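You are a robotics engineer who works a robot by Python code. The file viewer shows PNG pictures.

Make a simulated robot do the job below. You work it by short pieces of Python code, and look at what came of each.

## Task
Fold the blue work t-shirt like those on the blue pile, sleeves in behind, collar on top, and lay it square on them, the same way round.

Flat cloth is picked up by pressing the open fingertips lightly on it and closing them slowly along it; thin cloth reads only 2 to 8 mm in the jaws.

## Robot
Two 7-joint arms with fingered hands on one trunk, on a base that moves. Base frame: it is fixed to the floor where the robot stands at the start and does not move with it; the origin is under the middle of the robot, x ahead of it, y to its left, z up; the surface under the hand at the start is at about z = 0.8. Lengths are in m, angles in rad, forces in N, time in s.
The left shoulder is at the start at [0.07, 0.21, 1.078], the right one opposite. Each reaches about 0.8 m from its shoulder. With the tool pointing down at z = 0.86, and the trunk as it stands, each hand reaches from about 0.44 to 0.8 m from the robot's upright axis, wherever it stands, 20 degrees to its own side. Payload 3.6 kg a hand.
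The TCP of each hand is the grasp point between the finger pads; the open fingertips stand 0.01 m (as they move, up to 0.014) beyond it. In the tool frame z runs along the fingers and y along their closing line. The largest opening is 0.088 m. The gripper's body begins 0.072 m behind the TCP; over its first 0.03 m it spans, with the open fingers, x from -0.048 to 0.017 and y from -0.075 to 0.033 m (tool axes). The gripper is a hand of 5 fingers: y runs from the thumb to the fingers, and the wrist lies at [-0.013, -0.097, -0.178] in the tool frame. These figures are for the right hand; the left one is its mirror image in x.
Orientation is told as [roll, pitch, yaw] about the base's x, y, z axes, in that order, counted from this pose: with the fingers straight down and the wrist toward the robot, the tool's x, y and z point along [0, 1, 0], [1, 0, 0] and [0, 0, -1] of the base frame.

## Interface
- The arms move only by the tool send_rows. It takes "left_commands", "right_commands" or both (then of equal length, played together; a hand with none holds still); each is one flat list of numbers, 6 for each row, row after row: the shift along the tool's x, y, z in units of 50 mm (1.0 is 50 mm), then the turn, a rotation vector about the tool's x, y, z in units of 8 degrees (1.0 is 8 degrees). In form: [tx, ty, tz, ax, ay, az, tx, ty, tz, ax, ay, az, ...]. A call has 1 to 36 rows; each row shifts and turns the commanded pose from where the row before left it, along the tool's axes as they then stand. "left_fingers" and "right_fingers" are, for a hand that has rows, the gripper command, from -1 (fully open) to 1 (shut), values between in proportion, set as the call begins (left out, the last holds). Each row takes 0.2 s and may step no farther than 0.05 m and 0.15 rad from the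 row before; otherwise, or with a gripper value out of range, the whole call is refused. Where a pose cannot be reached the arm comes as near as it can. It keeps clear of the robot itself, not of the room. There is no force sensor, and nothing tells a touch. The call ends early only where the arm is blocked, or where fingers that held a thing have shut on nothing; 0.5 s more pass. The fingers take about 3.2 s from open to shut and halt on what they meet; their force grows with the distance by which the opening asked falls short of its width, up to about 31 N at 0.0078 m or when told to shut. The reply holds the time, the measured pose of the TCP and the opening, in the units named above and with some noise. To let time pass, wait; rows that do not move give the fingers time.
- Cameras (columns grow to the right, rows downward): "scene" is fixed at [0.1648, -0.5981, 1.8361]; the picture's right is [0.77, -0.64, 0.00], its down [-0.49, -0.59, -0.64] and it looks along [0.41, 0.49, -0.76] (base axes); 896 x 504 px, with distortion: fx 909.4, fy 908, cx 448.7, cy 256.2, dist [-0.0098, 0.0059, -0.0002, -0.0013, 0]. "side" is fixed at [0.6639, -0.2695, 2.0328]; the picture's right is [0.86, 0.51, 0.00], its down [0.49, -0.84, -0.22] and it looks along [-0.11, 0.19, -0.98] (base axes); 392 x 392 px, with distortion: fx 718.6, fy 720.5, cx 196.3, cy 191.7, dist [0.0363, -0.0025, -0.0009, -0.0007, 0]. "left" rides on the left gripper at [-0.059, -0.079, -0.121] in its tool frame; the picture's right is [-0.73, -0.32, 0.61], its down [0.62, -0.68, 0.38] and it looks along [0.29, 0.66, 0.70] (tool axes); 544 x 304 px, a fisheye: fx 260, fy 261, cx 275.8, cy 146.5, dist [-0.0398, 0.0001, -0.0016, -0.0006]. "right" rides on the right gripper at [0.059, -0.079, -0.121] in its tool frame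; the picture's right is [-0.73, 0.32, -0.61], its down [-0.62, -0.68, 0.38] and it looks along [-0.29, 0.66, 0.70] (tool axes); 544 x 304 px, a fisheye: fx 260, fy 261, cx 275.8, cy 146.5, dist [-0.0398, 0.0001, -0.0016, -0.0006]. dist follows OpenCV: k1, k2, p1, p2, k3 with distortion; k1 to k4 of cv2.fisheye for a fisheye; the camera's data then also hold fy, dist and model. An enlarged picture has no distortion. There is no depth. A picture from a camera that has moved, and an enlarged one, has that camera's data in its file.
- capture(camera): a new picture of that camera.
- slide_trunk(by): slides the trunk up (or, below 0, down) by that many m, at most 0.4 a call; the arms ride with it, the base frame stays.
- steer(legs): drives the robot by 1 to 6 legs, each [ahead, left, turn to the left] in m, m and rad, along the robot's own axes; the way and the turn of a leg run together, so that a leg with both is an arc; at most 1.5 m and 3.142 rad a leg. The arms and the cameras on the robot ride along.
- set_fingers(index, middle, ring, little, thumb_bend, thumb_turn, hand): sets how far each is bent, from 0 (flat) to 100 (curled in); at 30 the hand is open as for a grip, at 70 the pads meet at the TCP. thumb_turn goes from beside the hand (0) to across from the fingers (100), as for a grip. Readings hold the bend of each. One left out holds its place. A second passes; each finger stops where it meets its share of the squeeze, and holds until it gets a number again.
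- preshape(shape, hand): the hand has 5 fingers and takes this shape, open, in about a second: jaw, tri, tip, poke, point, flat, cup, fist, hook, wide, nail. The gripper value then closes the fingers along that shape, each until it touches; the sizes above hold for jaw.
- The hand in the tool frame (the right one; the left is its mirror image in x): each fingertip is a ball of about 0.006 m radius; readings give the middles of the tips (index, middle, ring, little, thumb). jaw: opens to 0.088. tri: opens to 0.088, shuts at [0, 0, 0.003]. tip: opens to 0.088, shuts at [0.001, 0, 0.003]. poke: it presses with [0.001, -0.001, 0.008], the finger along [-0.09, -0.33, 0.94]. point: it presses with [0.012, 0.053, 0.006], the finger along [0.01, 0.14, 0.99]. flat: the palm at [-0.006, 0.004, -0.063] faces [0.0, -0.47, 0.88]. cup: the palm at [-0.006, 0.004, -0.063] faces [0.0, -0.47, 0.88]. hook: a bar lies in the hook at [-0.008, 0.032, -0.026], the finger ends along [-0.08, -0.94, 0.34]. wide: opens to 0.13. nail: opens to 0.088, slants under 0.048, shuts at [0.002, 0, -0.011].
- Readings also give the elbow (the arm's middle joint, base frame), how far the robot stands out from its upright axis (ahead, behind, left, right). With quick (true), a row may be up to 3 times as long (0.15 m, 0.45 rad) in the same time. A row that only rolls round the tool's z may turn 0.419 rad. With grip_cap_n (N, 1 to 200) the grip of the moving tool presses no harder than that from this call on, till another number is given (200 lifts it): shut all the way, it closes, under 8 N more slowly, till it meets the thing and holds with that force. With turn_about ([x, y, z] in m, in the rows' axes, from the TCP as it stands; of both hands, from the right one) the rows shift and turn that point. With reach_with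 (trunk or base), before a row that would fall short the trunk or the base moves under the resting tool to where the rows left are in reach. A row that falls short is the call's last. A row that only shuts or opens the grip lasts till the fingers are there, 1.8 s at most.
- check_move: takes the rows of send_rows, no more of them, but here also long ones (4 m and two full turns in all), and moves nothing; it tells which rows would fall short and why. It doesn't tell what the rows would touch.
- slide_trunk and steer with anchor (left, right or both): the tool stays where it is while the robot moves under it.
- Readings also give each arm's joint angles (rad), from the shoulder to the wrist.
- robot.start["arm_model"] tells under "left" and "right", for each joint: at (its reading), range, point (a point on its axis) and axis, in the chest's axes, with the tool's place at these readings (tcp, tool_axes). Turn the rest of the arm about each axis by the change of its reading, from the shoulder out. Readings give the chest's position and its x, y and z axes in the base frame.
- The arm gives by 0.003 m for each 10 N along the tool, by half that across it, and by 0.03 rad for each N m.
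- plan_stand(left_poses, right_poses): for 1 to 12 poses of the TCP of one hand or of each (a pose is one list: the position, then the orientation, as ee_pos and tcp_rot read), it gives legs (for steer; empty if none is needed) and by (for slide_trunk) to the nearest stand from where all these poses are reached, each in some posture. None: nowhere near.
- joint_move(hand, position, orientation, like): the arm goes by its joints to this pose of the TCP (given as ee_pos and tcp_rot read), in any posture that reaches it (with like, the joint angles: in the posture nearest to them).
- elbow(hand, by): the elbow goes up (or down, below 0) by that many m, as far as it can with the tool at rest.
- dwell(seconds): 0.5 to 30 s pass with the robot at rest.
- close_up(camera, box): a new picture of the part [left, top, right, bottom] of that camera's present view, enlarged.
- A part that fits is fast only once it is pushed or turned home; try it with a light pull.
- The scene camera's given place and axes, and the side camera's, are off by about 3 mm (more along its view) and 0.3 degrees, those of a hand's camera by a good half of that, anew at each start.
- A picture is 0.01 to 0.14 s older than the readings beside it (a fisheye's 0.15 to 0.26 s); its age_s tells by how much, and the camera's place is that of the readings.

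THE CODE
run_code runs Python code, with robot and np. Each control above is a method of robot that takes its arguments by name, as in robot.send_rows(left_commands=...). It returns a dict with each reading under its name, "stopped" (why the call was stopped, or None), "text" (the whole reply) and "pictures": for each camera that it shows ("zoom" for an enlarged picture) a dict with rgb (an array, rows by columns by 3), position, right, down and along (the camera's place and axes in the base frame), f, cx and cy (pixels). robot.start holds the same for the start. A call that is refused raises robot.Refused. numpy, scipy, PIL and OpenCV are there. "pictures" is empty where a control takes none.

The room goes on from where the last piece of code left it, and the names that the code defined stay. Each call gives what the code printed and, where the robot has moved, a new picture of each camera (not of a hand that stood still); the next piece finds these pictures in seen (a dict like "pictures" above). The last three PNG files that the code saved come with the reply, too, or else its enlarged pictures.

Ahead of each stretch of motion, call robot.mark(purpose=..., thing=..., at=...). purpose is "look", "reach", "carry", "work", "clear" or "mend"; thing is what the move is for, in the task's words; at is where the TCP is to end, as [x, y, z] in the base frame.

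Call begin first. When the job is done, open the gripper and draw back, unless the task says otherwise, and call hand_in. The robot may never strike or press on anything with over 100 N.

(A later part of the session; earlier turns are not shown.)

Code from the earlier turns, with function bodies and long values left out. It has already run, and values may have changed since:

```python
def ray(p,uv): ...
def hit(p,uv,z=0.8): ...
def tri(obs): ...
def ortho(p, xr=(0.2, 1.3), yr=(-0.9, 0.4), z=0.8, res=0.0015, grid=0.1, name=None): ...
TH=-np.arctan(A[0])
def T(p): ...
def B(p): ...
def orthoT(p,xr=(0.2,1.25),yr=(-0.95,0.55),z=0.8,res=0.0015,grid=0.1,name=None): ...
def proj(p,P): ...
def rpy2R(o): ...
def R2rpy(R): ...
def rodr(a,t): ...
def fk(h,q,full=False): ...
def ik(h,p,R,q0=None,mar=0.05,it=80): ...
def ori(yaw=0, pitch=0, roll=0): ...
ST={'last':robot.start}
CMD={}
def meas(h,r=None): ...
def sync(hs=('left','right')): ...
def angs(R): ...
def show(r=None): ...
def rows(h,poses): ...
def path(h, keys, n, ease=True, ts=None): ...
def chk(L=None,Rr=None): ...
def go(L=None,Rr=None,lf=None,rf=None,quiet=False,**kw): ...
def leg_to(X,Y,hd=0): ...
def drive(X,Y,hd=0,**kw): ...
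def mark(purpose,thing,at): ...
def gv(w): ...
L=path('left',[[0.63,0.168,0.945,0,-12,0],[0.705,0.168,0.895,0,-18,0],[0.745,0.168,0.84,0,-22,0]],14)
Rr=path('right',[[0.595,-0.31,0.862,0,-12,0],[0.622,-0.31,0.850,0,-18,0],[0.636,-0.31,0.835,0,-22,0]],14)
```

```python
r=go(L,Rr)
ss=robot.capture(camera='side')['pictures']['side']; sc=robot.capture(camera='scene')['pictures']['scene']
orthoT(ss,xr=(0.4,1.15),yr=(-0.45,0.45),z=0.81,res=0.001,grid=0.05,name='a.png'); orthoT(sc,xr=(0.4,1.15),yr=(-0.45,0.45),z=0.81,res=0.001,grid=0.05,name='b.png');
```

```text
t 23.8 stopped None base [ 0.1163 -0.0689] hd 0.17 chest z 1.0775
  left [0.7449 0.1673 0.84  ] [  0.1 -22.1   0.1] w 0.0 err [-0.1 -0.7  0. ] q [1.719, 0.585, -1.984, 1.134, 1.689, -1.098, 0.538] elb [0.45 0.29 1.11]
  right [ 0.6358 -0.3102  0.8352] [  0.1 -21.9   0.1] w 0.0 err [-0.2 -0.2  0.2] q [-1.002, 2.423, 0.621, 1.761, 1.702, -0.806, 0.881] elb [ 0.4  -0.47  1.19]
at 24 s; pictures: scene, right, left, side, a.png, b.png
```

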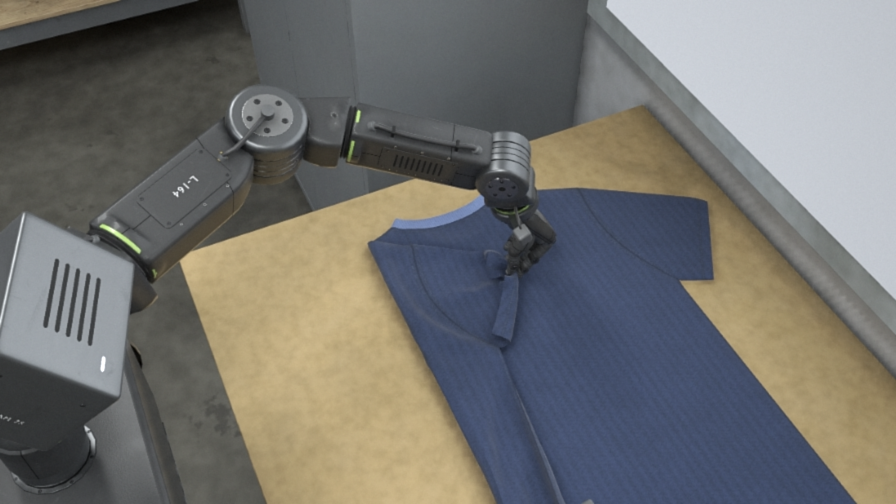

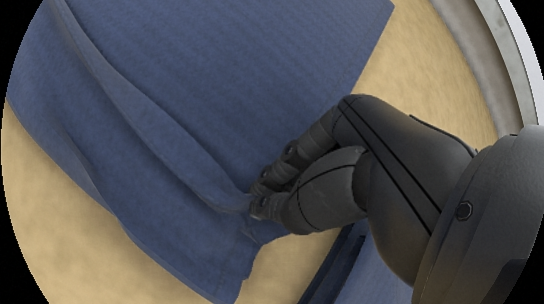

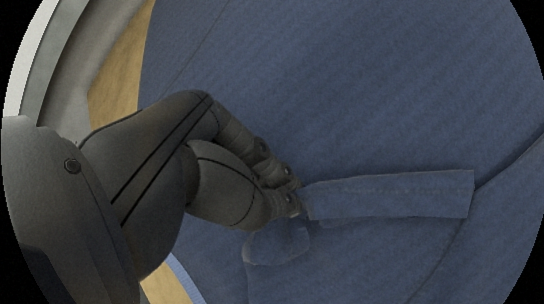

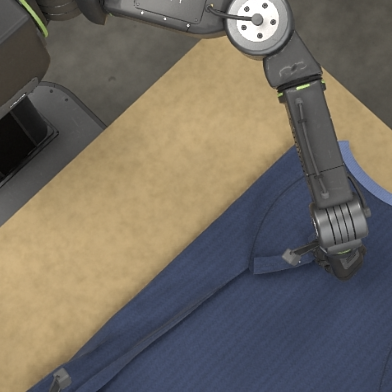

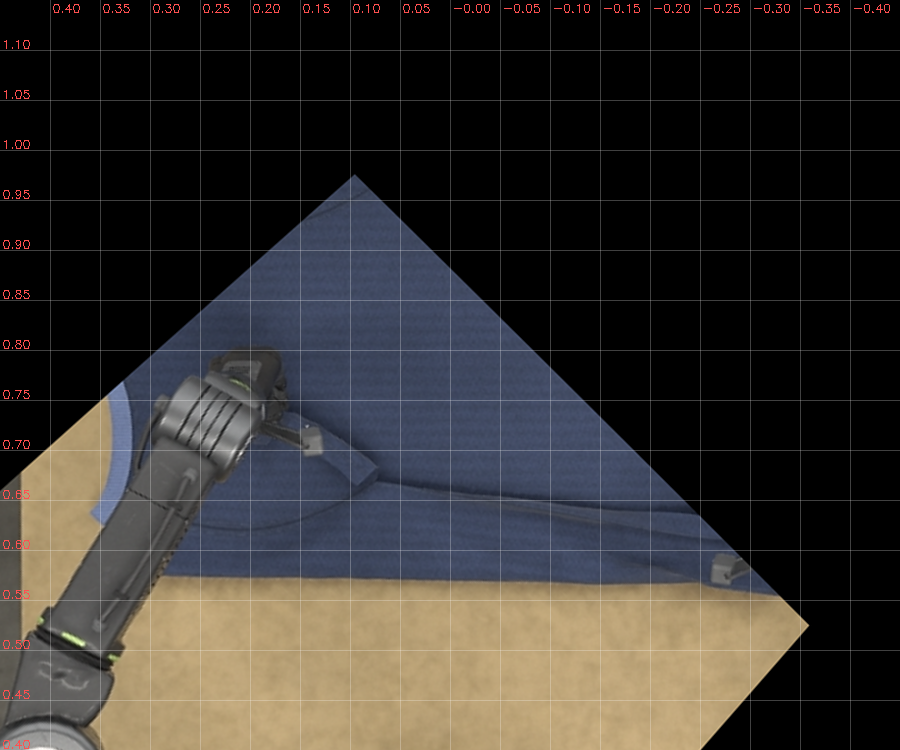

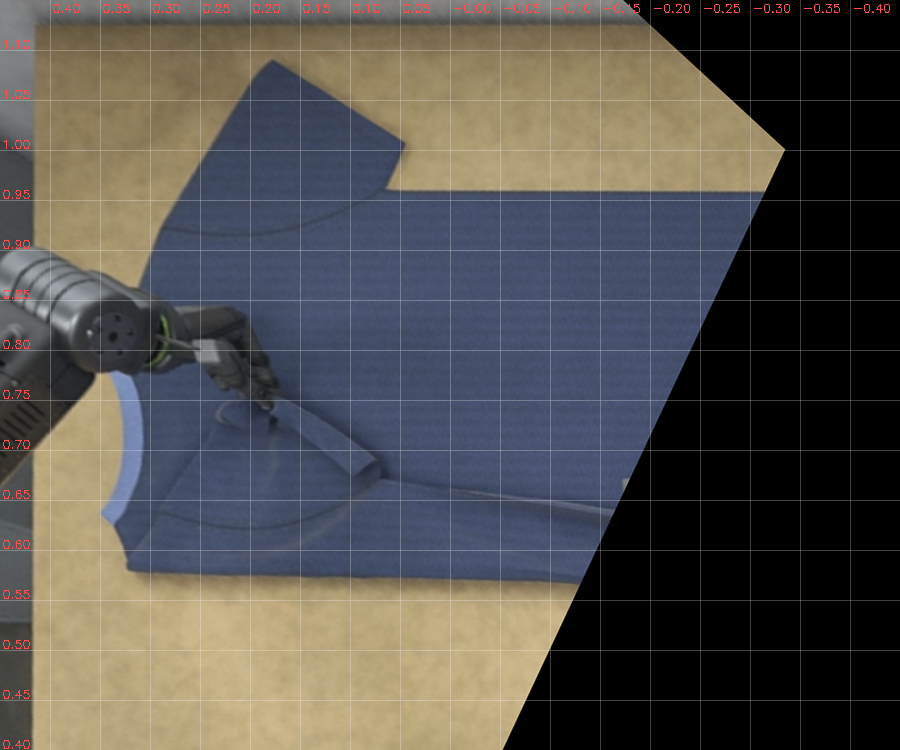

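```python
L=path('left',[[0.750,0.168,0.830,0,-22,0]],4)
Rr=path('right',[[0.660,-0.312,0.829,0,-22,0]],4)
c=chk(L,Rr)
if 'every row' in c['text']:
    r=go(L,Rr)
    mark('clear','near side of the blue work t-shirt',[0.80,0.165,0.87])
    L=path('left',[[0.765,0.166,0.831,0,-19,0],[0.795,0.16,0.838,0,-12,0],[0.815,0.16,0.88,0,-4,0]],12,ts=[0.4,0.72,1])
    Rr=path('right',[[0.675,-0.312,0.830,0,-19,0],[0.71,-0.312,0.835,0,-12,0],[0.735,-0.312,0.88,0,-2,0]],12,ts=[0.4,0.72,1])
    c=chk(L,Rr)
```

```text
every row is in reach
left fingertips at the last pose, as now bent (base frame): [[0.767, -0.035, 0.827], [0.771, -0.02, 0.827], [0.772, -0.007, 0.83], [0.781, 0.004, 0.839], [0.76, -0.027, 0.83]]
right fingertips at the last pose, as now bent (base frame): [[0.56, -0.466, 0.825], [0.556, -0.479, 0.826], [0.55, -0.492, 0.83], [0.553, -0.505, 0.838], [0.552, -0.469, 0.828]]
t 25.6 stopped None base [ 0.1163 -0.0689] hd 0.17 chest z 1.0775
  left [0.7503 0.168  0.8303] [  0.1 -22.1   0.1] w 0.0 err [ 0.3 -0.   0.3] q [1.693, 0.564, -1.979, 1.091, 1.691, -1.087, 0.517] elb [0.46 0.28 1.1 ]
  right [ 0.6598 -0.3121  0.8293] [  0.1 -22.    0.1] w 0.0 err [-0.2 -0.1  0.3] q [-1.066, 2.459, 0.656, 1.642, 1.758, -0.81, 0.801] elb [ 0.42 -0.46  1.18]
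every row is in reach
left fingertips at the last pose, as now bent (base frame): [[0.829, -0.06, 0.877], [0.833, -0.045, 0.877], [0.832, -0.031, 0.879], [0.838, -0.019, 0.89], [0.822, -0.052, 0.878]]
right fingertips at the last pose, as now bent (base frame): [[0.634, -0.485, 0.877], [0.629, -0.499, 0.877], [0.623, -0.511, 0.88], [0.622, -0.524, 0.89], [0.625, -0.488, 0.877]]
at 26 s; pictures: scene, right, left, side
```

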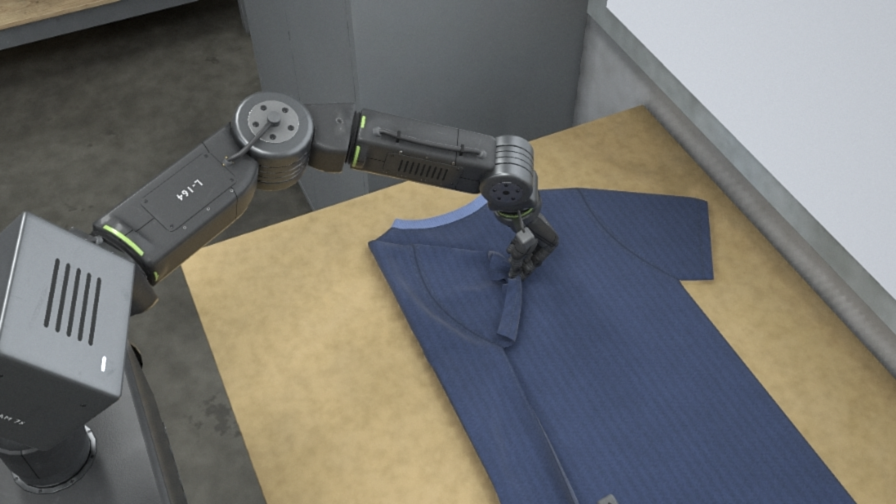

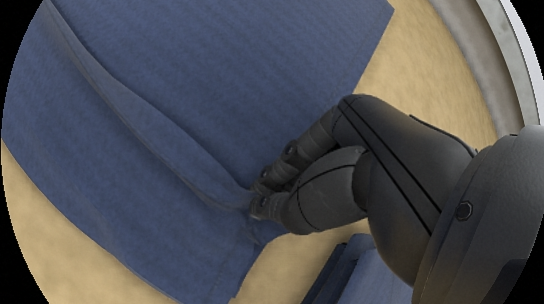

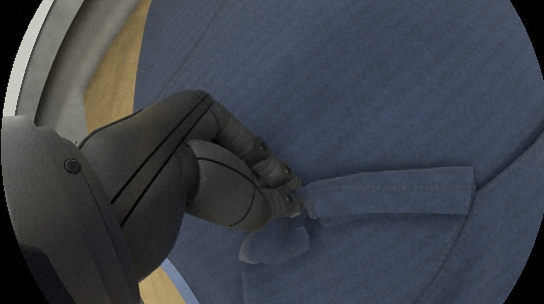

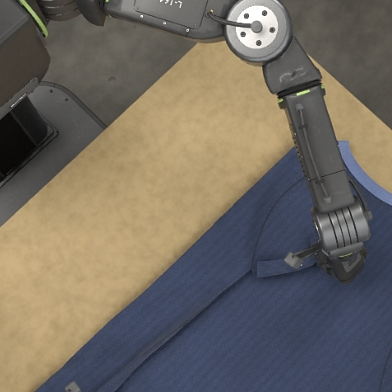

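```python
L=[CMD['left']]*2+L; Rr=[CMD['right']]*2+Rr
r=go(L,Rr,lf=gv(0.036),rf=gv(0.036))
def views(z=0.81,xr=(0.4,1.15),yr=(-0.45,0.45)):
    global ss,sc
    ss=robot.capture(camera='side')['pictures']['side']; sc=robot.capture(camera='scene')['pictures']['scene']
    orthoT(ss,xr=xr,yr=yr,z=z,res=0.001,grid=0.05,name='a.png'); orthoT(sc,xr=xr,yr=yr,z=z,res=0.001,grid=0.05,name='b.png')
views()
```

```text
t 30.1 stopped None base [ 0.1163 -0.0689] hd 0.17 chest z 1.077
  left [0.815  0.1597 0.8805] [-0.1 -3.8 -0. ] w 0.0371 err [-0.  -0.3  0.5] q [1.759, 0.546, -1.991, 1.086, 1.536, -0.864, 0.621] elb [0.46 0.28 1.12]
  right [ 0.7352 -0.3123  0.8803] [ 0.1 -2.1 -0.2] w 0.0357 err [ 0.2 -0.3  0.3] q [-0.99, 2.492, 0.625, 1.611, 1.463, -0.614, 1.035] elb [ 0.41 -0.45  1.2 ]
at 30 s; pictures: scene, right, left, side, a.png, b.png
```

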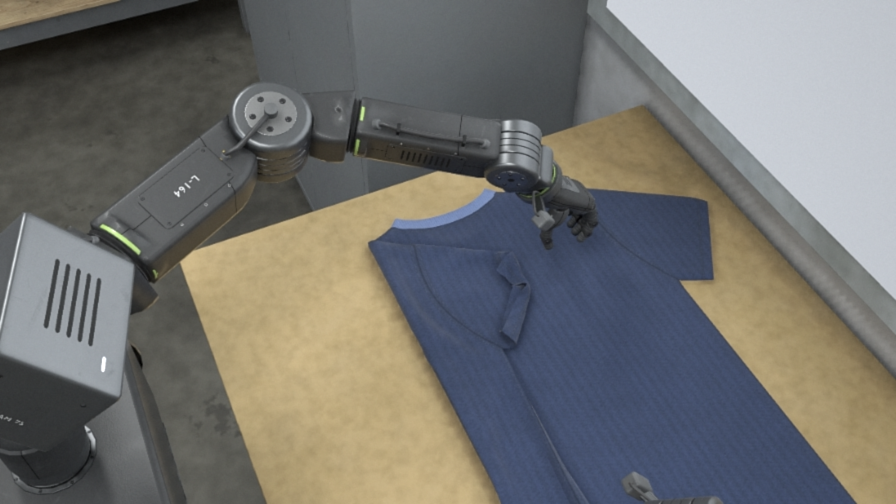

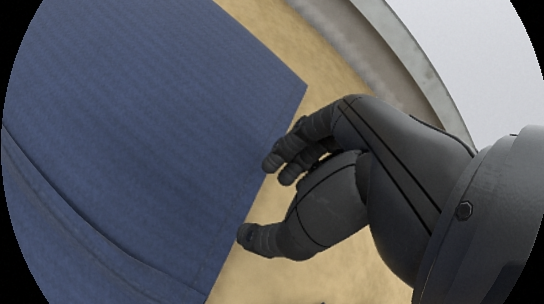

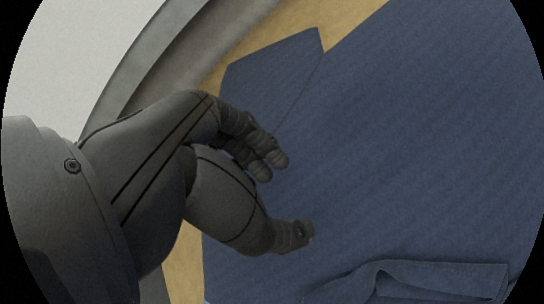

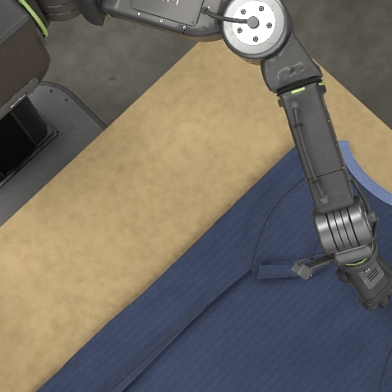

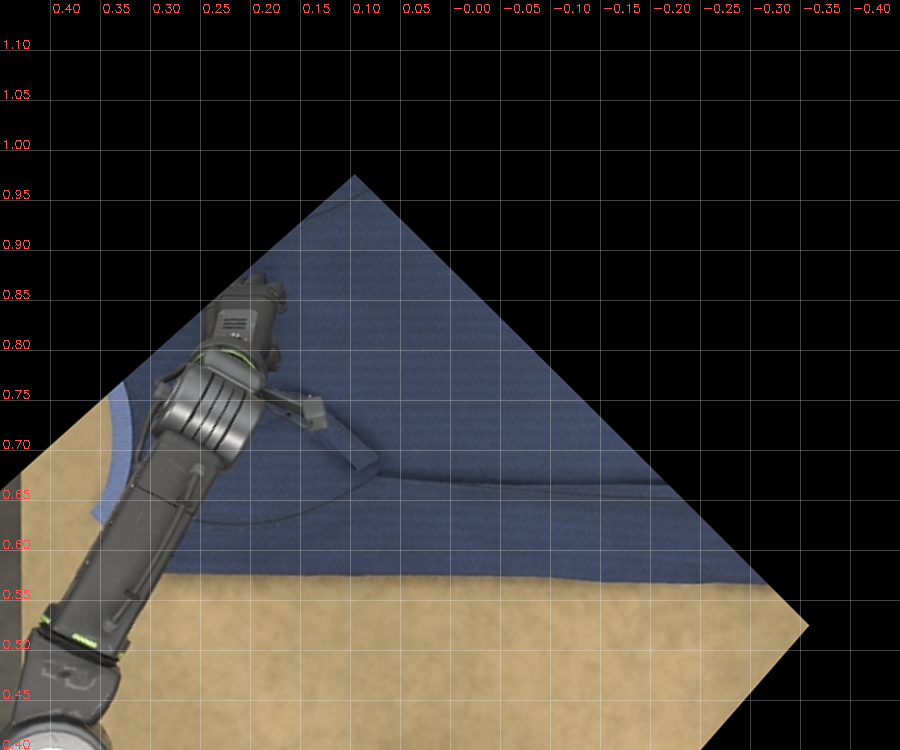

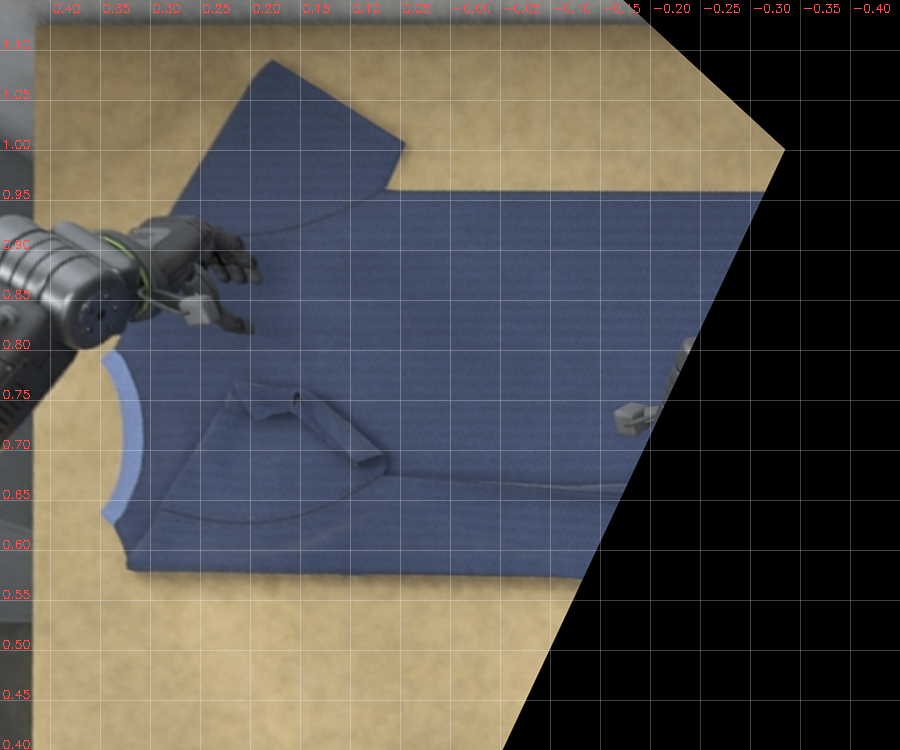

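```python
za=robot.close_up(camera='scene',box=[440,220,600,370])['pictures']['zoom']
zb=robot.close_up(camera='right',box=[30,200,260,304])['pictures']['zoom']
zc=robot.close_up(camera='scene',box=[0,200,300,504])['pictures']['zoom']
```

```text
at 30 s; pictures: 055_zoom.png, 056_zoom.png, 057_zoom.png
```

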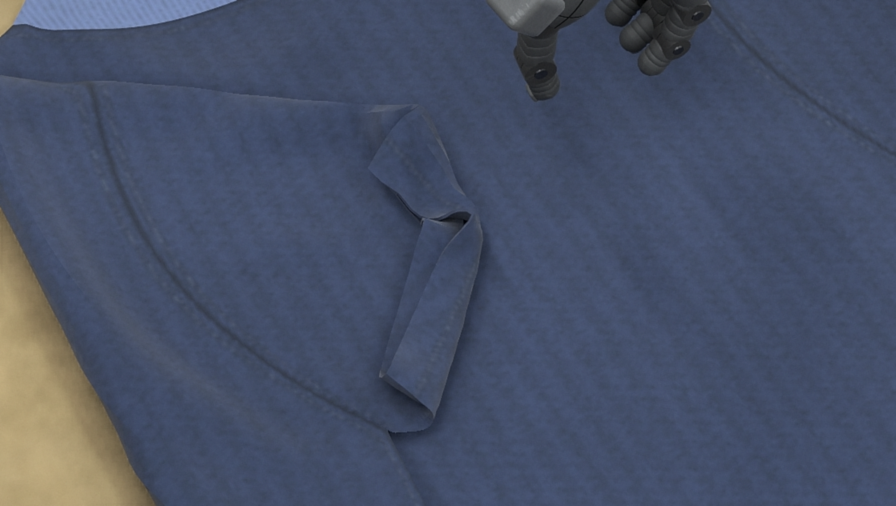

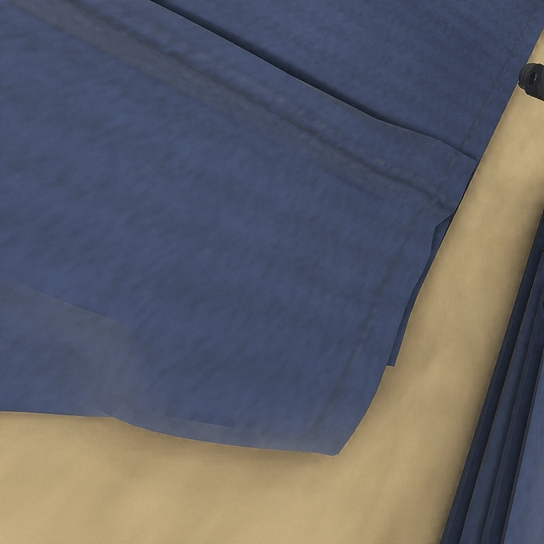

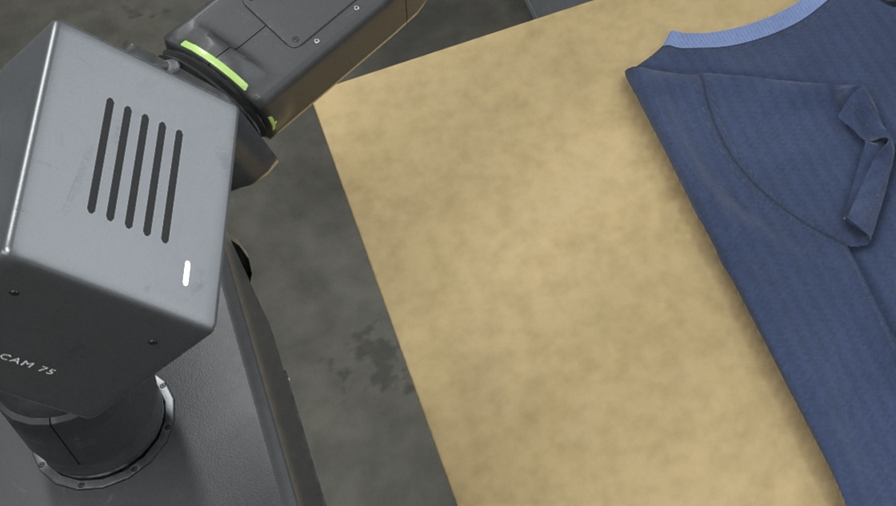

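```python
zl2=robot.close_up(camera='left',box=[280,220,520,304])['pictures']['zoom']
zs2=robot.close_up(camera='side',box=[230,220,340,330])['pictures']['zoom']
```

```text
at 30 s; pictures: 058_zoom.png, 059_zoom.png
```

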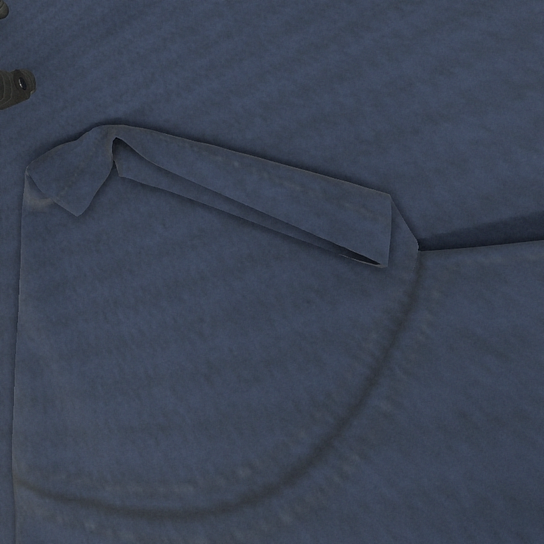

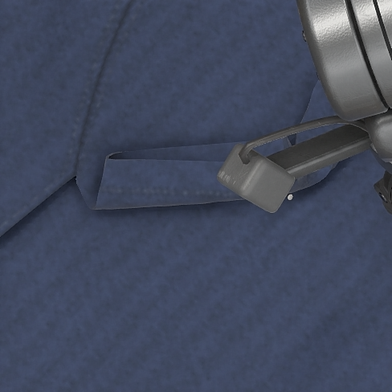

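```python
for k,o in dict(lowc=[(zl2,(387,266)),(za,(381,374)),(zs2,(106,156))],ridge_low=[(zl2,(391,194)),(za,(434,413)),(zs2,(96,209))],armpit=[(zl2,(419,250)),(za,(389,432)),(zs2,(77,177))],tip=[(zl2,(77,215)),(za,(369,168))],kink=[(zl2,(115,138)),(za,(469,213))],kink2=[(zl2,(120,176)),(za,(423,219))],ridge_top=[(zl2,(27,168)),(za,(415,105))]).items():
    X,e=tri(o); print(k,T(X).round(4),np.round(e,4))
```

```text
lowc [0.6808 0.0876 0.8232] [0.0016 0.0016 0.0031]
ridge_low [0.6946 0.0672 0.8145] [0.0015 0.0021 0.0032]
armpit [0.6771 0.0731 0.8045] [0.0014 0.0026 0.0032]
tip [0.7279 0.1908 0.8171] [0.0022 0.0022]
kink [0.7524 0.1454 0.8227] [0.0012 0.0012]
kink2 [0.7358 0.1558 0.8164] [0.0019 0.0019]
ridge_top [0.7605 0.2094 0.822 ] [0.0013 0.0013]
at 30 s; pictures: none, as the robot has not moved
```

```python
L1=path('left',[[0.74,0.175,0.875,28,0,0],[0.682,0.178,0.85,46,0,0],[0.675,0.177,0.8225,48,0,0]],11)
sv=CMD['left']; CMD['left']=L1[-1]
L2=path('left',[[0.73,0.157,0.8215,48,0,0],[0.782,0.137,0.8205,48,0,0]],10)
CMD['left']=sv
c=chk(L1+L2,None)
```

```text
every row is in reach
left fingertips at the last pose, as now bent (base frame): [[0.814, -0.059, 0.818], [0.805, -0.046, 0.818], [0.798, -0.035, 0.82], [0.793, -0.023, 0.831], [0.77, -0.081, 0.819]]
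at 30 s; pictures: scene, side
```

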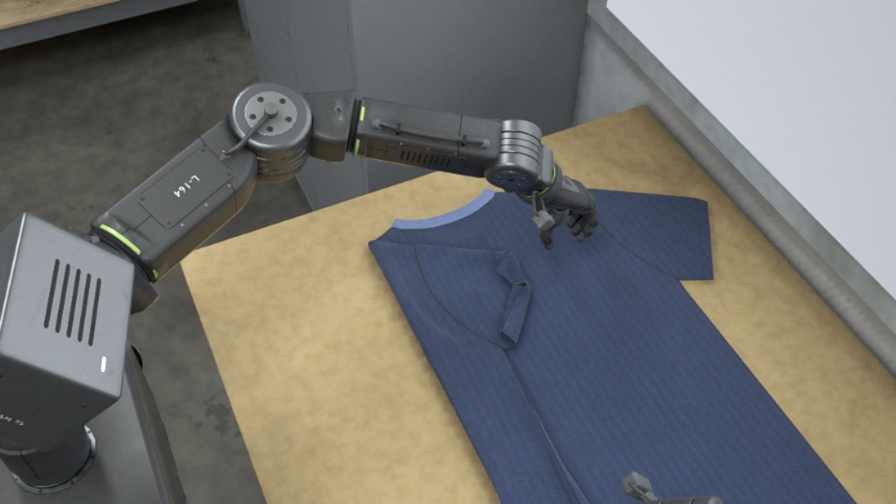

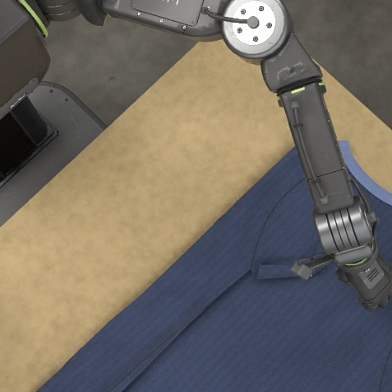

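```python
mark('mend','turned-back cuff of the near sleeve',[0.782,0.137,0.82])
r=go(L1+L2,None,lf=gv(0.058))
za=robot.close_up(camera='scene',box=[420,220,600,380])['pictures']['zoom']
```

```text
t 34.9 stopped None base [ 0.1163 -0.0689] hd 0.17 chest z 1.0783
  left [0.7821 0.1365 0.8211] [48.1  0.2 -0. ] w 0.056 err [ 0.1 -0.5  0.6] q [1.702, 0.374, -2.098, 1.183, 1.192, -1.251, 1.801] elb [0.48 0.23 1.1 ]
  right [ 0.7353 -0.3126  0.8801] [ 0.1 -2.1 -0.2] w 0.0357 err [ 0.3 -0.6  0.1] q [-0.993, 2.494, 0.625, 1.611, 1.459, -0.611, 1.038] elb [ 0.41 -0.45  1.2 ]
at 35 s; pictures: scene, left, side, 063_zoom.png
```

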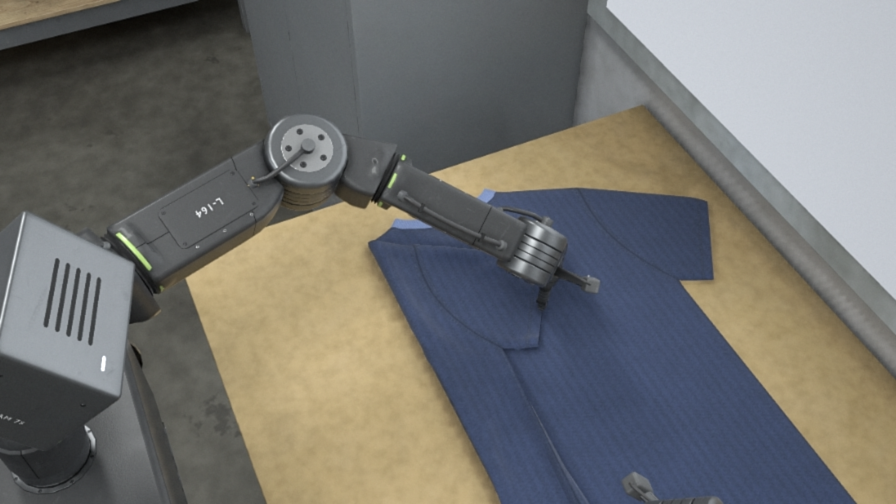

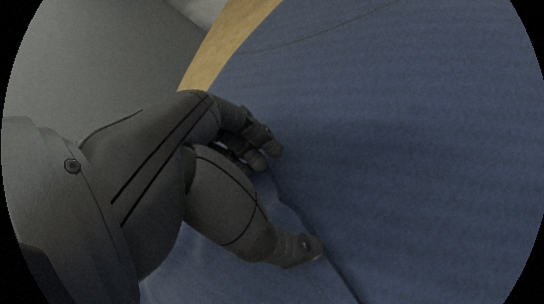

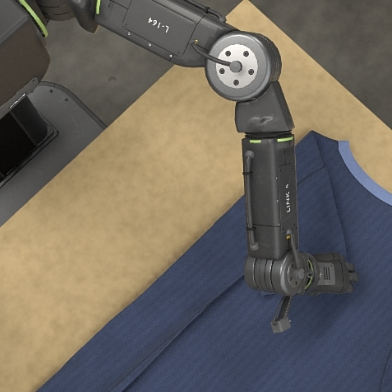

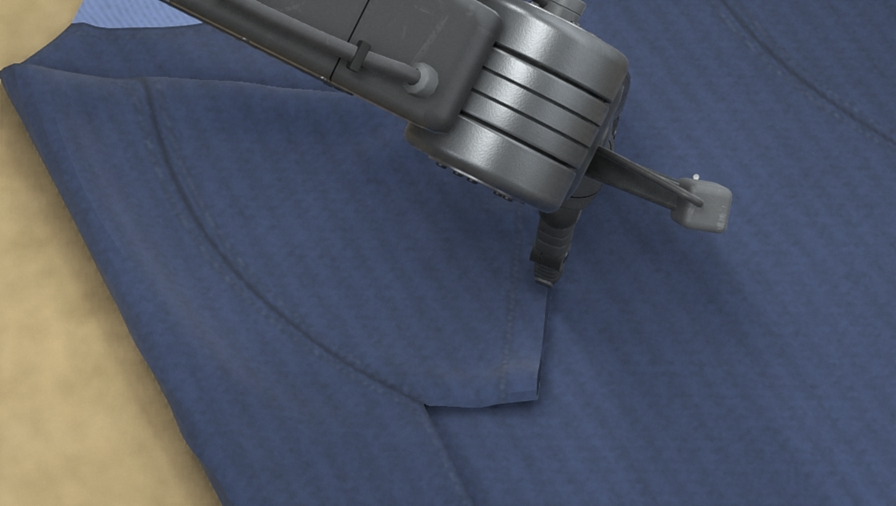

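```python
zs2=robot.close_up(camera='side',box=[0,0,170,220])['pictures']['zoom']
b=ST['last']['robot x, y, heading']; print(T(ST['last']['chest position']))
q0=np.array(ST['last']['left_joint angles'])
for yaw,roll,pit in [(0,0,0),(0,0,8),(-33,0,0),(-33,15,0),(-33,30,0),(-50,30,0),(-20,20,5)]:
  for cz in (1.02,1.078):
    q=q0.copy(); last=None
    for x in np.arange(0.66,0.95,0.005):
        q,e=ik('left',np.array([x,0.19,0.81-cz]),ori(yaw,pit,roll),q)
        if e>1e-3: break
        last=x
    print(yaw,roll,pit,cz,last, ori(yaw,pit,roll)[:,1].round(2), ori(yaw,pit,roll)[:,2].round(2))
q0=np.array(ST['last']['right_joint angles'])
for y in (-0.24,-0.31,-0.38):
  for yaw in (0,-20,20):
    q=q0.copy(); last=None
    for x in np.arange(0.62,0.95,0.005):
        q,e=ik('right',np.array([x,y,0.81-1.078]),ori(yaw,0,0),q,mar=0.02)
        if e>1e-3: break
        last=x;ql=q
    print('R',y,yaw,last,ql.round(2))
```

```text
[ 0.12013681 -0.07079398  1.0783    ]
0 0 0 1.02 0.7600000000000001 [1. 0. 0.] [ 0.  0. -1.]
0 0 0 1.078 0.7550000000000001 [1. 0. 0.] [ 0.  0. -1.]
0 0 8 1.02 0.7850000000000001 [0.99 0.   0.14] [ 0.14  0.   -0.99]
0 0 8 1.078 0.7750000000000001 [0.99 0.   0.14] [ 0.14  0.   -0.99]
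-33 0 0 1.02 0.7400000000000001 [ 0.84 -0.54  0.  ] [ 0.  0. -1.]
-33 0 0 1.078 0.7300000000000001 [ 0.84 -0.54  0.  ] [ 0.  0. -1.]
-33 15 0 1.02 0.7650000000000001 [ 0.84 -0.54  0.  ] [ 0.14  0.22 -0.97]
-33 15 0 1.078 0.7600000000000001 [ 0.84 -0.54  0.  ] [ 0.14  0.22 -0.97]
-33 30 0 1.02 0.7850000000000001 [ 0.84 -0.54  0.  ] [ 0.27  0.42 -0.87]
-33 30 0 1.078 0.7800000000000001 [ 0.84 -0.54  0.  ] [ 0.27  0.42 -0.87]
-50 30 0 1.02 0.7850000000000001 [ 0.64 -0.77 -0.  ] [ 0.38  0.32 -0.87]
-50 30 0 1.078 0.7800000000000001 [ 0.64 -0.77 -0.  ] [ 0.38  0.32 -0.87]
-20 20 5 1.02 0.7850000000000001 [ 0.94 -0.34  0.09] [ 0.19  0.29 -0.94]
-20 20 5 1.078 0.7800000000000001 [ 0.94 -0.34  0.09] [ 0.19  0.29 -0.94]
Traceback (most recent call last):
  File "code30", line 21, in <module>
    print('R',y,yaw,last,ql.round(2))
                         ^^
NameError: name 'ql' is not defined
at 35 s; pictures: 065_zoom.png
```

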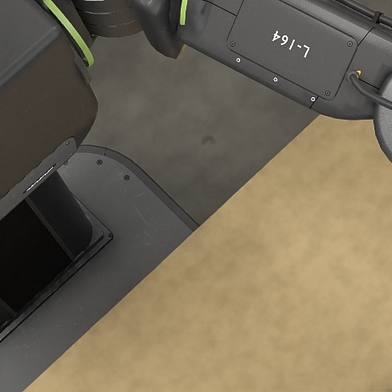

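```python
for z in (0.85,0.9,0.95): print(z,T(hit(zs2,(40,172),z)[0]).round(3),T(hit(zs2,(80,145),z)[0]).round(3))
print('col',T(hit(zs2,(92,240),0.25)[0]).round(3),T(hit(zs2,(110,238),0.25)[0]).round(3))
def basepos():
    b=ST['last']['robot x, y, heading']; return T([b[0],b[1],0])
def rel(k):
    b=basepos(); return [k[0]+b[0],k[1]+b[1]]+list(k[2:])
def q(h,keys,n=12):
    P=path(h,keys,n); r=robot.check_move(**{h+'_commands':rows(h,P)}); t=r['text'].split('\n'); return ' | '.join(x for x in t if 'fingertips' not in x)
for k in [[0.66,-0.24,0.81,0,0,0],[0.66,-0.28,0.81,0,0,0],[0.66,-0.32,0.81,0,0,0],[0.68,-0.32,0.81,0,0,0],[0.68,-0.28,0.81,0,0,0],[0.68,-0.28,0.81,-10,0,0]]:
    print('R',k,q('right',[rel(k)]))
for k in [[0.75,0.2,0.81,0,0,0],[0.765,0.2,0.81,-15,3,15],[0.775,0.2,0.81,-15,3,15],[0.775,0.2,0.81,-25,3,22]]:
    print('L',k,q('left',[rel([0.7,0.2,0.87,10,0,0]),rel(k)],20))
```

```text
0.85 [ 0.183 -0.003  0.85 ] [0.19  0.043 0.85 ]
0.9 [ 0.206 -0.007  0.9  ] [0.212 0.038 0.9  ]
0.95 [ 0.228 -0.01   0.95 ] [0.234 0.032 0.95 ]
col [0.047 0.026 0.25 ] [0.063 0.046 0.25 ]
R [0.66, -0.24, 0.81, 0, 0, 0] right hand would fall short: row 9, 10, 11, 12 (row 9: joint 1, 2 at its end (1 is at the shoulder); short by 0.01 m and 0.0 rad; another posture of the arm reaches the last pose; with reach_with the robot looks for a place from which the rows are in reach)
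R [0.66, -0.28, 0.81, 0, 0, 0] right hand would fall short: row 10, 11, 12 (row 10: joint 1, 2 at its end (1 is at the shoulder); short by 0.004 m and 0.0 rad; another posture of the arm reaches the last pose; with reach_with the robot looks for a place from which the rows are in reach)
R [0.66, -0.32, 0.81, 0, 0, 0] right hand would fall short: row 12 (row 12: joint 1, 2 at its end (1 is at the shoulder); short by 0.004 m and 0.0 rad; another posture of the arm reaches the last pose; with reach_with the robot looks for a place from which the rows are in reach)
R [0.68, -0.32, 0.81, 0, 0, 0] right hand would fall short: row 9, 10, 11, 12 (row 9: joint 1, 2 at its end (1 is at the shoulder); short by 0.006 m and 0.0 rad; another posture of the arm reaches the last pose; with reach_with the robot looks for a place from which the rows are in reach)
R [0.68, -0.28, 0.81, 0, 0, 0] right hand would fall short: row 8, 9, 10, 11, 12 (row 8: joint 1, 2 at its end (1 is at the shoulder); short by 0.006 m and 0.0 rad; another posture of the arm reaches the last pose; with reach_with the robot looks for a place from which the rows are in reach)
R [0.68, -0.28, 0.81, -10, 0, 0] right hand would fall short: row 8, 9, 10, 11, 12 (row 8: joint 1, 2 at its end (1 is at the shoulder); short by 0.009 m and 0.017 rad; another posture of the arm reaches the last pose; with reach_with the robot looks for a place from which the rows are in reach)
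L [0.75, 0.2, 0.81, 0, 0, 0] every row is in reach
L [0.765, 0.2, 0.81, -15, 3, 15] every row is in reach
L [0.775, 0.2, 0.81, -15, 3, 15] every row is in reach
L [0.775, 0.2, 0.81, -25, 3, 22] every row is in reach
at 35 s; pictures: scene, side
```

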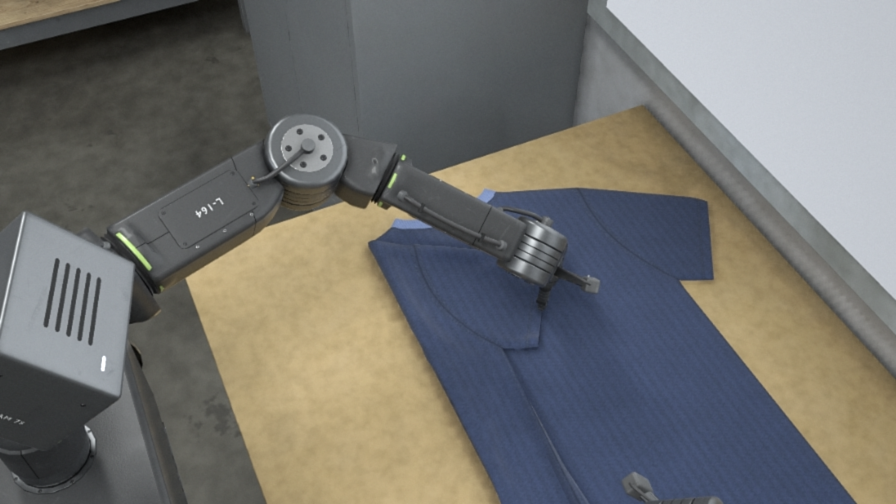

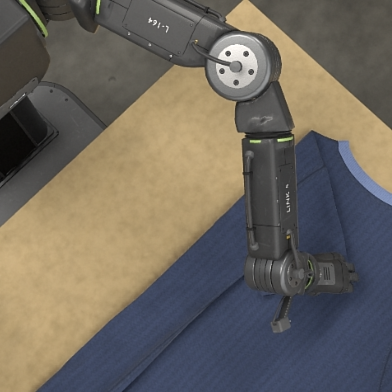

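```python
qa,e=ik('right',np.array([0.62,-0.27,0.96-1.078]),ori(0,0,0),np.array(ST['last']['right_joint angles']),mar=0.01); print(qa.round(2),e)
for seed in ([1.9,0.8,-2.2,1.6,1.3,-0.8,0.9],[1.9,0.8,-1.9,1.6,1.3,-0.9,0.9],[1.5,0.8,-1.5,1.6,1.5,-1.1,0.7]):
    qb,e=ik('right',np.array([0.65,-0.27,0.95-1.078]),ori(0,0,0),np.array(seed)); print('qb',qb.round(2),round(e,4))
    for u in np.linspace(0,1,7):
        p,R,J,Ax=fk('right',qa+(qb-qa)*u,True); cam=p+R@np.array([0.059,-0.079,-0.121])
        print('  ',(p+[0,0,1.078]).round(3),angs(R).round(0),'elb',(J[3]+[0,0,1.078]).round(2),'cam z',round(cam[2]+1.078,3))
```

```text
[-0.86  2.43  0.66  1.57  1.66 -0.7   0.79] 1.66027051812597e-06
qb [ 2.01  0.77 -2.12  1.41  1.52 -0.87  0.71] 0.0
   [ 0.62 -0.27  0.96] [-0.  0. -0.] elb [ 0.27 -0.4   1.22] cam z 1.081
   [ 0.561 -0.496  1.021] [-24.   7.   2.] elb [ 0.16 -0.46  1.23] cam z 1.134
   [ 0.482 -0.598  0.967] [-40.   2.  12.] elb [ 0.09 -0.5   1.16] cam z 1.094
   [ 0.486 -0.56   0.868] [-39.  -7.  23.] elb [ 0.09 -0.52  1.08] cam z 1.012
   [ 0.551 -0.435  0.828] [-25. -11.  28.] elb [ 0.16 -0.5   1.04] cam z 0.975
   [ 0.611 -0.314  0.862] [-10.  -8.  21.] elb [ 0.25 -0.46  1.07] cam z 1.005
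   [ 0.65 -0.27  0.95] [-0.  0. -0.] elb [ 0.29 -0.4   1.17] cam z 1.071
qb [ 1.9   0.81 -1.93  1.41  1.42 -0.96  0.69] 0.0001
   [ 0.62 -0.27  0.96] [-0.  0. -0.] elb [ 0.27 -0.4   1.22] cam z 1.081
   [ 0.565 -0.491  1.024] [-23.   7.   0.] elb [ 0.16 -0.46  1.23] cam z 1.135
   [ 0.486 -0.597  0.979] [-39.   3.  10.] elb [ 0.09 -0.5   1.17] cam z 1.103
   [ 0.482 -0.573  0.885] [-39.  -6.  20.] elb [ 0.09 -0.52  1.09] cam z 1.025
   [ 0.544 -0.461  0.838] [-27. -10.  25.] elb [ 0.15 -0.5   1.04] cam z 0.985
   [ 0.608 -0.337  0.867] [-11.  -7.  19.] elb [ 0.24 -0.47  1.06] cam z 1.009
   [ 0.65 -0.27  0.95] [ 0.  0. -0.] elb [ 0.29 -0.41  1.14] cam z 1.071
qb [ 1.65  0.83 -1.54  1.41  1.24 -1.13  0.64] 0.0
   [ 0.62 -0.27  0.96] [-0.  0. -0.] elb [ 0.27 -0.4   1.22] cam z 1.081
   [ 0.571 -0.48   1.026] [-21.   7.  -1.] elb [ 0.17 -0.46  1.23] cam z 1.136
   [ 0.494 -0.592  0.995] [-36.   5.   6.] elb [ 0.1  -0.5   1.17] cam z 1.114
   [ 0.479 -0.59   0.91 ] [-39.  -3.  14.] elb [ 0.09 -0.52  1.09] cam z 1.046
   [ 0.532 -0.499  0.856] [-29.  -8.  18.] elb [ 0.14 -0.51  1.04] cam z 0.999
   [ 0.602 -0.374  0.874] [-14.  -6.  15.] elb [ 0.23 -0.47  1.04] cam z 1.014
   [ 0.65 -0.27  0.95] [-0.  0.  0.] elb [ 0.29 -0.42  1.1 ] cam z 1.071
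at 35 s; pictures: none, as the robot has not moved
```

```python
mark('reach','far sleeve and hem of the blue work t-shirt',[1.05,0.155,0.81])
L=path('left',[[0.80,0.133,0.845,42,0,0],[0.84,0.138,0.885,-12,3,12]],11)
Rr=path('right',[[0.73,-0.325,0.97,0,0,0]],11)
c=chk(L,Rr)
if 'every row' in c['text']:
    r=go(L,Rr,lf=gv(0.032),rf=gv(0.032))
    r=drive(0.285,-0.055)
    print(r['text'])
```

```text
every row is in reach
left fingertips at the last pose, as now bent (base frame): [[0.877, -0.101, 0.883], [0.883, -0.088, 0.886], [0.889, -0.077, 0.891], [0.894, -0.068, 0.906], [0.815, -0.065, 0.882]]
right fingertips at the last pose, as now bent (base frame): [[0.647, -0.502, 0.966], [0.643, -0.516, 0.967], [0.641, -0.53, 0.97], [0.638, -0.542, 0.98], [0.598, -0.495, 0.967]]
t 38.3 stopped None base [ 0.1163 -0.0689] hd 0.17 chest z 1.0775
  left [0.8401 0.1382 0.8852] [-11.7   2.9  12.2] w 0.0333 err [0.1 0.2 0.2] q [1.751, 0.469, -2.009, 1.08, 1.339, -0.782, 0.545] elb [0.47 0.26 1.12]
  right [ 0.73   -0.3254  0.9697] [ 0.1 -0.   0.1] w 0.0336 err [-0.  -0.4 -0.3] q [-0.812, 2.419, 0.67, 1.637, 1.62, -0.742, 0.857] elb [ 0.38 -0.47  1.23]
t 40.3 stopped None base [ 0.2891 -0.0567] hd 0.23 chest z 1.0775
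  left [1.0137 0.1534 0.884 ] [-11.6   2.8  12.2] w 0.0333 err [0. 0. 0.] q [1.749, 0.469, -2.007, 1.079, 1.339, -0.782, 0.545] elb [0.64 0.27 1.12]
  right [ 0.9042 -0.3101  0.969 ] [ 0.1 -0.   0.1] w 0.0336 err [0. 0. 0.] q [-0.812, 2.419, 0.672, 1.635, 1.62, -0.742, 0.857] elb [ 0.55 -0.45  1.23]
time_s: 40.3
left_ee_pos: [1.0192, -0.1113, 0.884]
left_tcp_rot: [0.213, -0.049, -0.462]
left_gripper_width: 0.0333
left_shape: jaw
left_bend: [56.0, 55.0, 55.0, 55.0, 55.0, 100.0]
left_fingertips: [[-0.0047, 0.022, 0.0034], [0.0087, 0.0218, 0.0026], [0.0234, 0.0229, 0.0009], [0.0358, 0.0239, -0.0101], [0.0007, -0.0232, 0.0023]]
left_joint angles: [1.749, 0.469, -2.007, 1.079, 1.339, -0.782, 0.545]
left_elbow: [0.689, 0.098, 1.116]
right_ee_pos: [0.7946, -0.5313, 0.969]
right_tcp_rot: [0.002, 0.0, -0.257]
right_gripper_width: 0.0336
right_shape: jaw
right_bend: [56.0, 56.0, 55.0, 56.0, 53.0, 100.0]
right_fingertips: [[0.0047, 0.0222, 0.0035], [-0.0093, 0.0205, 0.0027], [-0.0233, 0.0222, 0.0011], [-0.037, 0.0239, -0.0102], [0.0002, -0.0231, 0.0019]]
right_joint angles: [-0.812, 2.419, 0.672, 1.635, 1.62, -0.742, 0.857]
right_elbow: [0.418, -0.58, 1.228]
trunk travel left (down, up): [-0.613, 0.327]
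robot x, y, heading: [0.2649, -0.1288, -0.255]
stands out: [0.78, 0.27, 0.4, 0.48]
chest position: [0.2697, -0.1298, 1.0775]
chest axes: [[0.968, -0.2508, -0.0045], [0.2508, 0.9681, 0.0003], [0.0043, -0.0014, 1.0]]
at 40 s; pictures: scene, right, left, side
```

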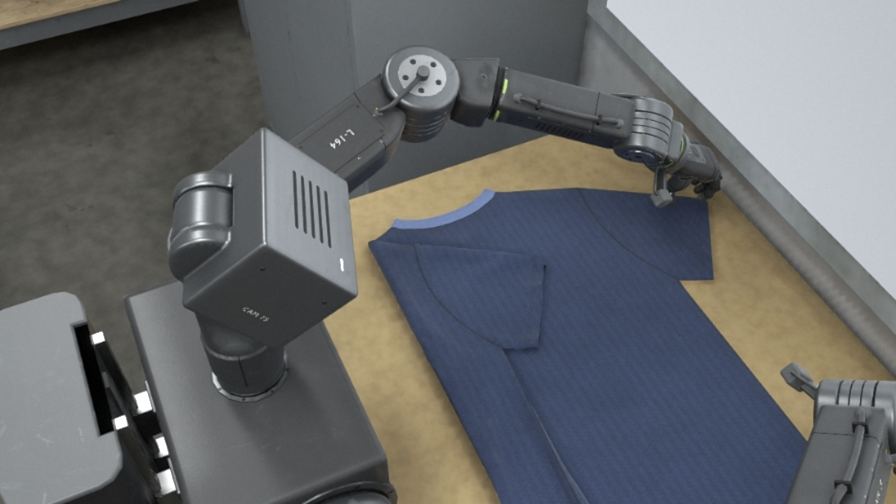

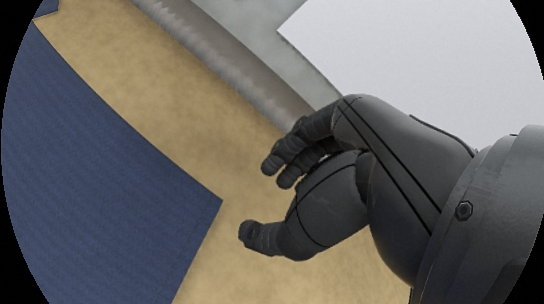

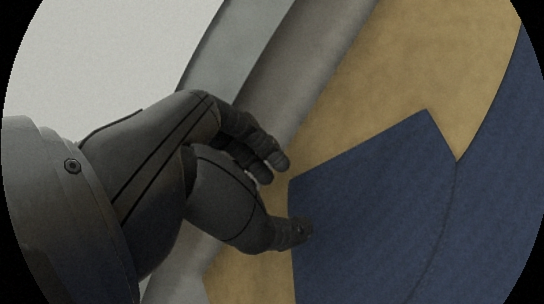

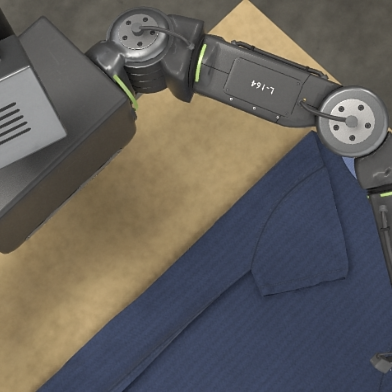

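```python
P3=dict(seen)
print('hemF',T(hit(P3['right'],(222,201),0.805)[0]).round(4))
print('tipF',T(hit(P3['left'],(289,181),0.805)[0]).round(4),'lowF',T(hit(P3['left'],(427,109),0.805)[0]).round(4),'armpit',T(hit(P3['left'],(457,162),0.805)[0]).round(4))
print('scene',[T(hit(P3['scene'],uv,0.805)[0]).round(4) for uv in [(707,201),(713,279),(680,281)]])
try:
    r=robot.joint_move(hand='right',position=[float(x) for x in B([0.94,-0.31,0.93])],orientation=[0.0,0.0,float(TH)],like=[1.95,0.75,-2.05,1.4,1.45,-0.9,0.7])
    ST['last']=r; sync(['right']); show(r)
except robot.Refused as e: print('refused',e)
```

```text
hemF [ 0.9635 -0.3351  0.805 ]
tipF [1.0971 0.1882 0.805 ] lowF [1.0133 0.0552 0.805 ] armpit [0.9687 0.0749 0.805 ]
scene [array([1.095 , 0.1813, 0.805 ]), array([1.0106, 0.048 , 0.805 ]), array([0.9649, 0.0653, 0.805 ])]
t 44.5 stopped None base [ 0.2891 -0.0567] hd 0.23 chest z 1.0778
  left [1.0128 0.1536 0.885 ] [-11.7   2.9  12.2] w 0.0333 err [-0.9  0.2  1. ] q [1.751, 0.469, -2.011, 1.08, 1.339, -0.78, 0.546] elb [0.64 0.27 1.12]
  right [ 0.9399 -0.31    0.9299] [ 0.1 -0.1  0.1] w 0.0336 err [0. 0. 0.] q [1.901, 0.798, -1.977, 1.466, 1.374, -0.929, 0.787] elb [ 0.59 -0.47  1.14]
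at 45 s; pictures: scene, right, side
```

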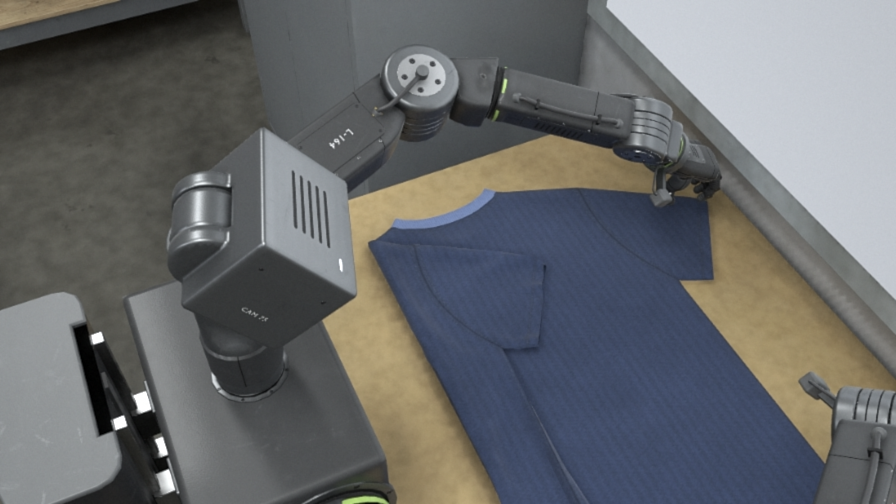

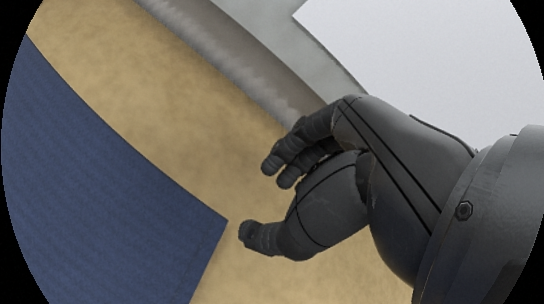

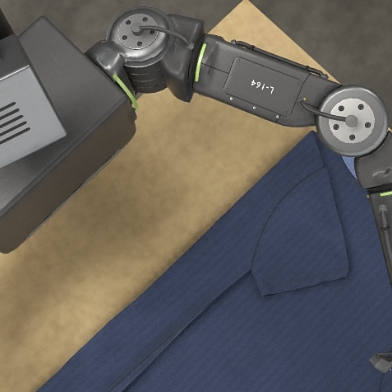

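```python
L=path('left',[[1.047,0.158,0.835,-15,3,14],[1.053,0.158,0.8085,-15,3,14]],9)
Rr=path('right',[[0.947,-0.312,0.835,0,0,0],[0.947,-0.312,0.8085,0,0,0]],9)
c=chk(L,Rr)
if 'every row' in c['text']:
    r=go(L,Rr)
    zl2=robot.close_up(camera='left',box=[220,120,380,280])['pictures']['zoom']
    zr2=robot.close_up(camera='right',box=[180,130,330,280])['pictures']['zoom']
```

```text
every row is in reach
left fingertips at the last pose, as now bent (base frame): [[1.075, -0.131, 0.806], [1.081, -0.119, 0.81], [1.088, -0.108, 0.815], [1.094, -0.1, 0.829], [1.038, -0.105, 0.806]]
right fingertips at the last pose, as now bent (base frame): [[0.858, -0.545, 0.806], [0.854, -0.558, 0.806], [0.852, -0.572, 0.809], [0.85, -0.585, 0.819], [0.814, -0.538, 0.806]]
t 47.0 stopped None base [ 0.2891 -0.0567] hd 0.23 chest z 1.0774
  left [1.0519 0.1573 0.8117] [-15.2   3.1  13.9] w 0.0336 err [-1.1 -0.7  3.2] q [1.504, 0.274, -1.902, 0.599, 1.464, -0.642, 0.175] elb [0.66 0.21 1.05]
  right [ 0.9466 -0.3117  0.8108] [ 0.2 -0.   0.1] w 0.0328 err [-0.4  0.3  2.3] q [1.676, 0.745, -2.033, 1.381, 1.194, -0.717, 0.915] elb [ 0.6  -0.45  1.09]
at 47 s; pictures: scene, right, left, side, 085_zoom.png, 086_zoom.png
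```

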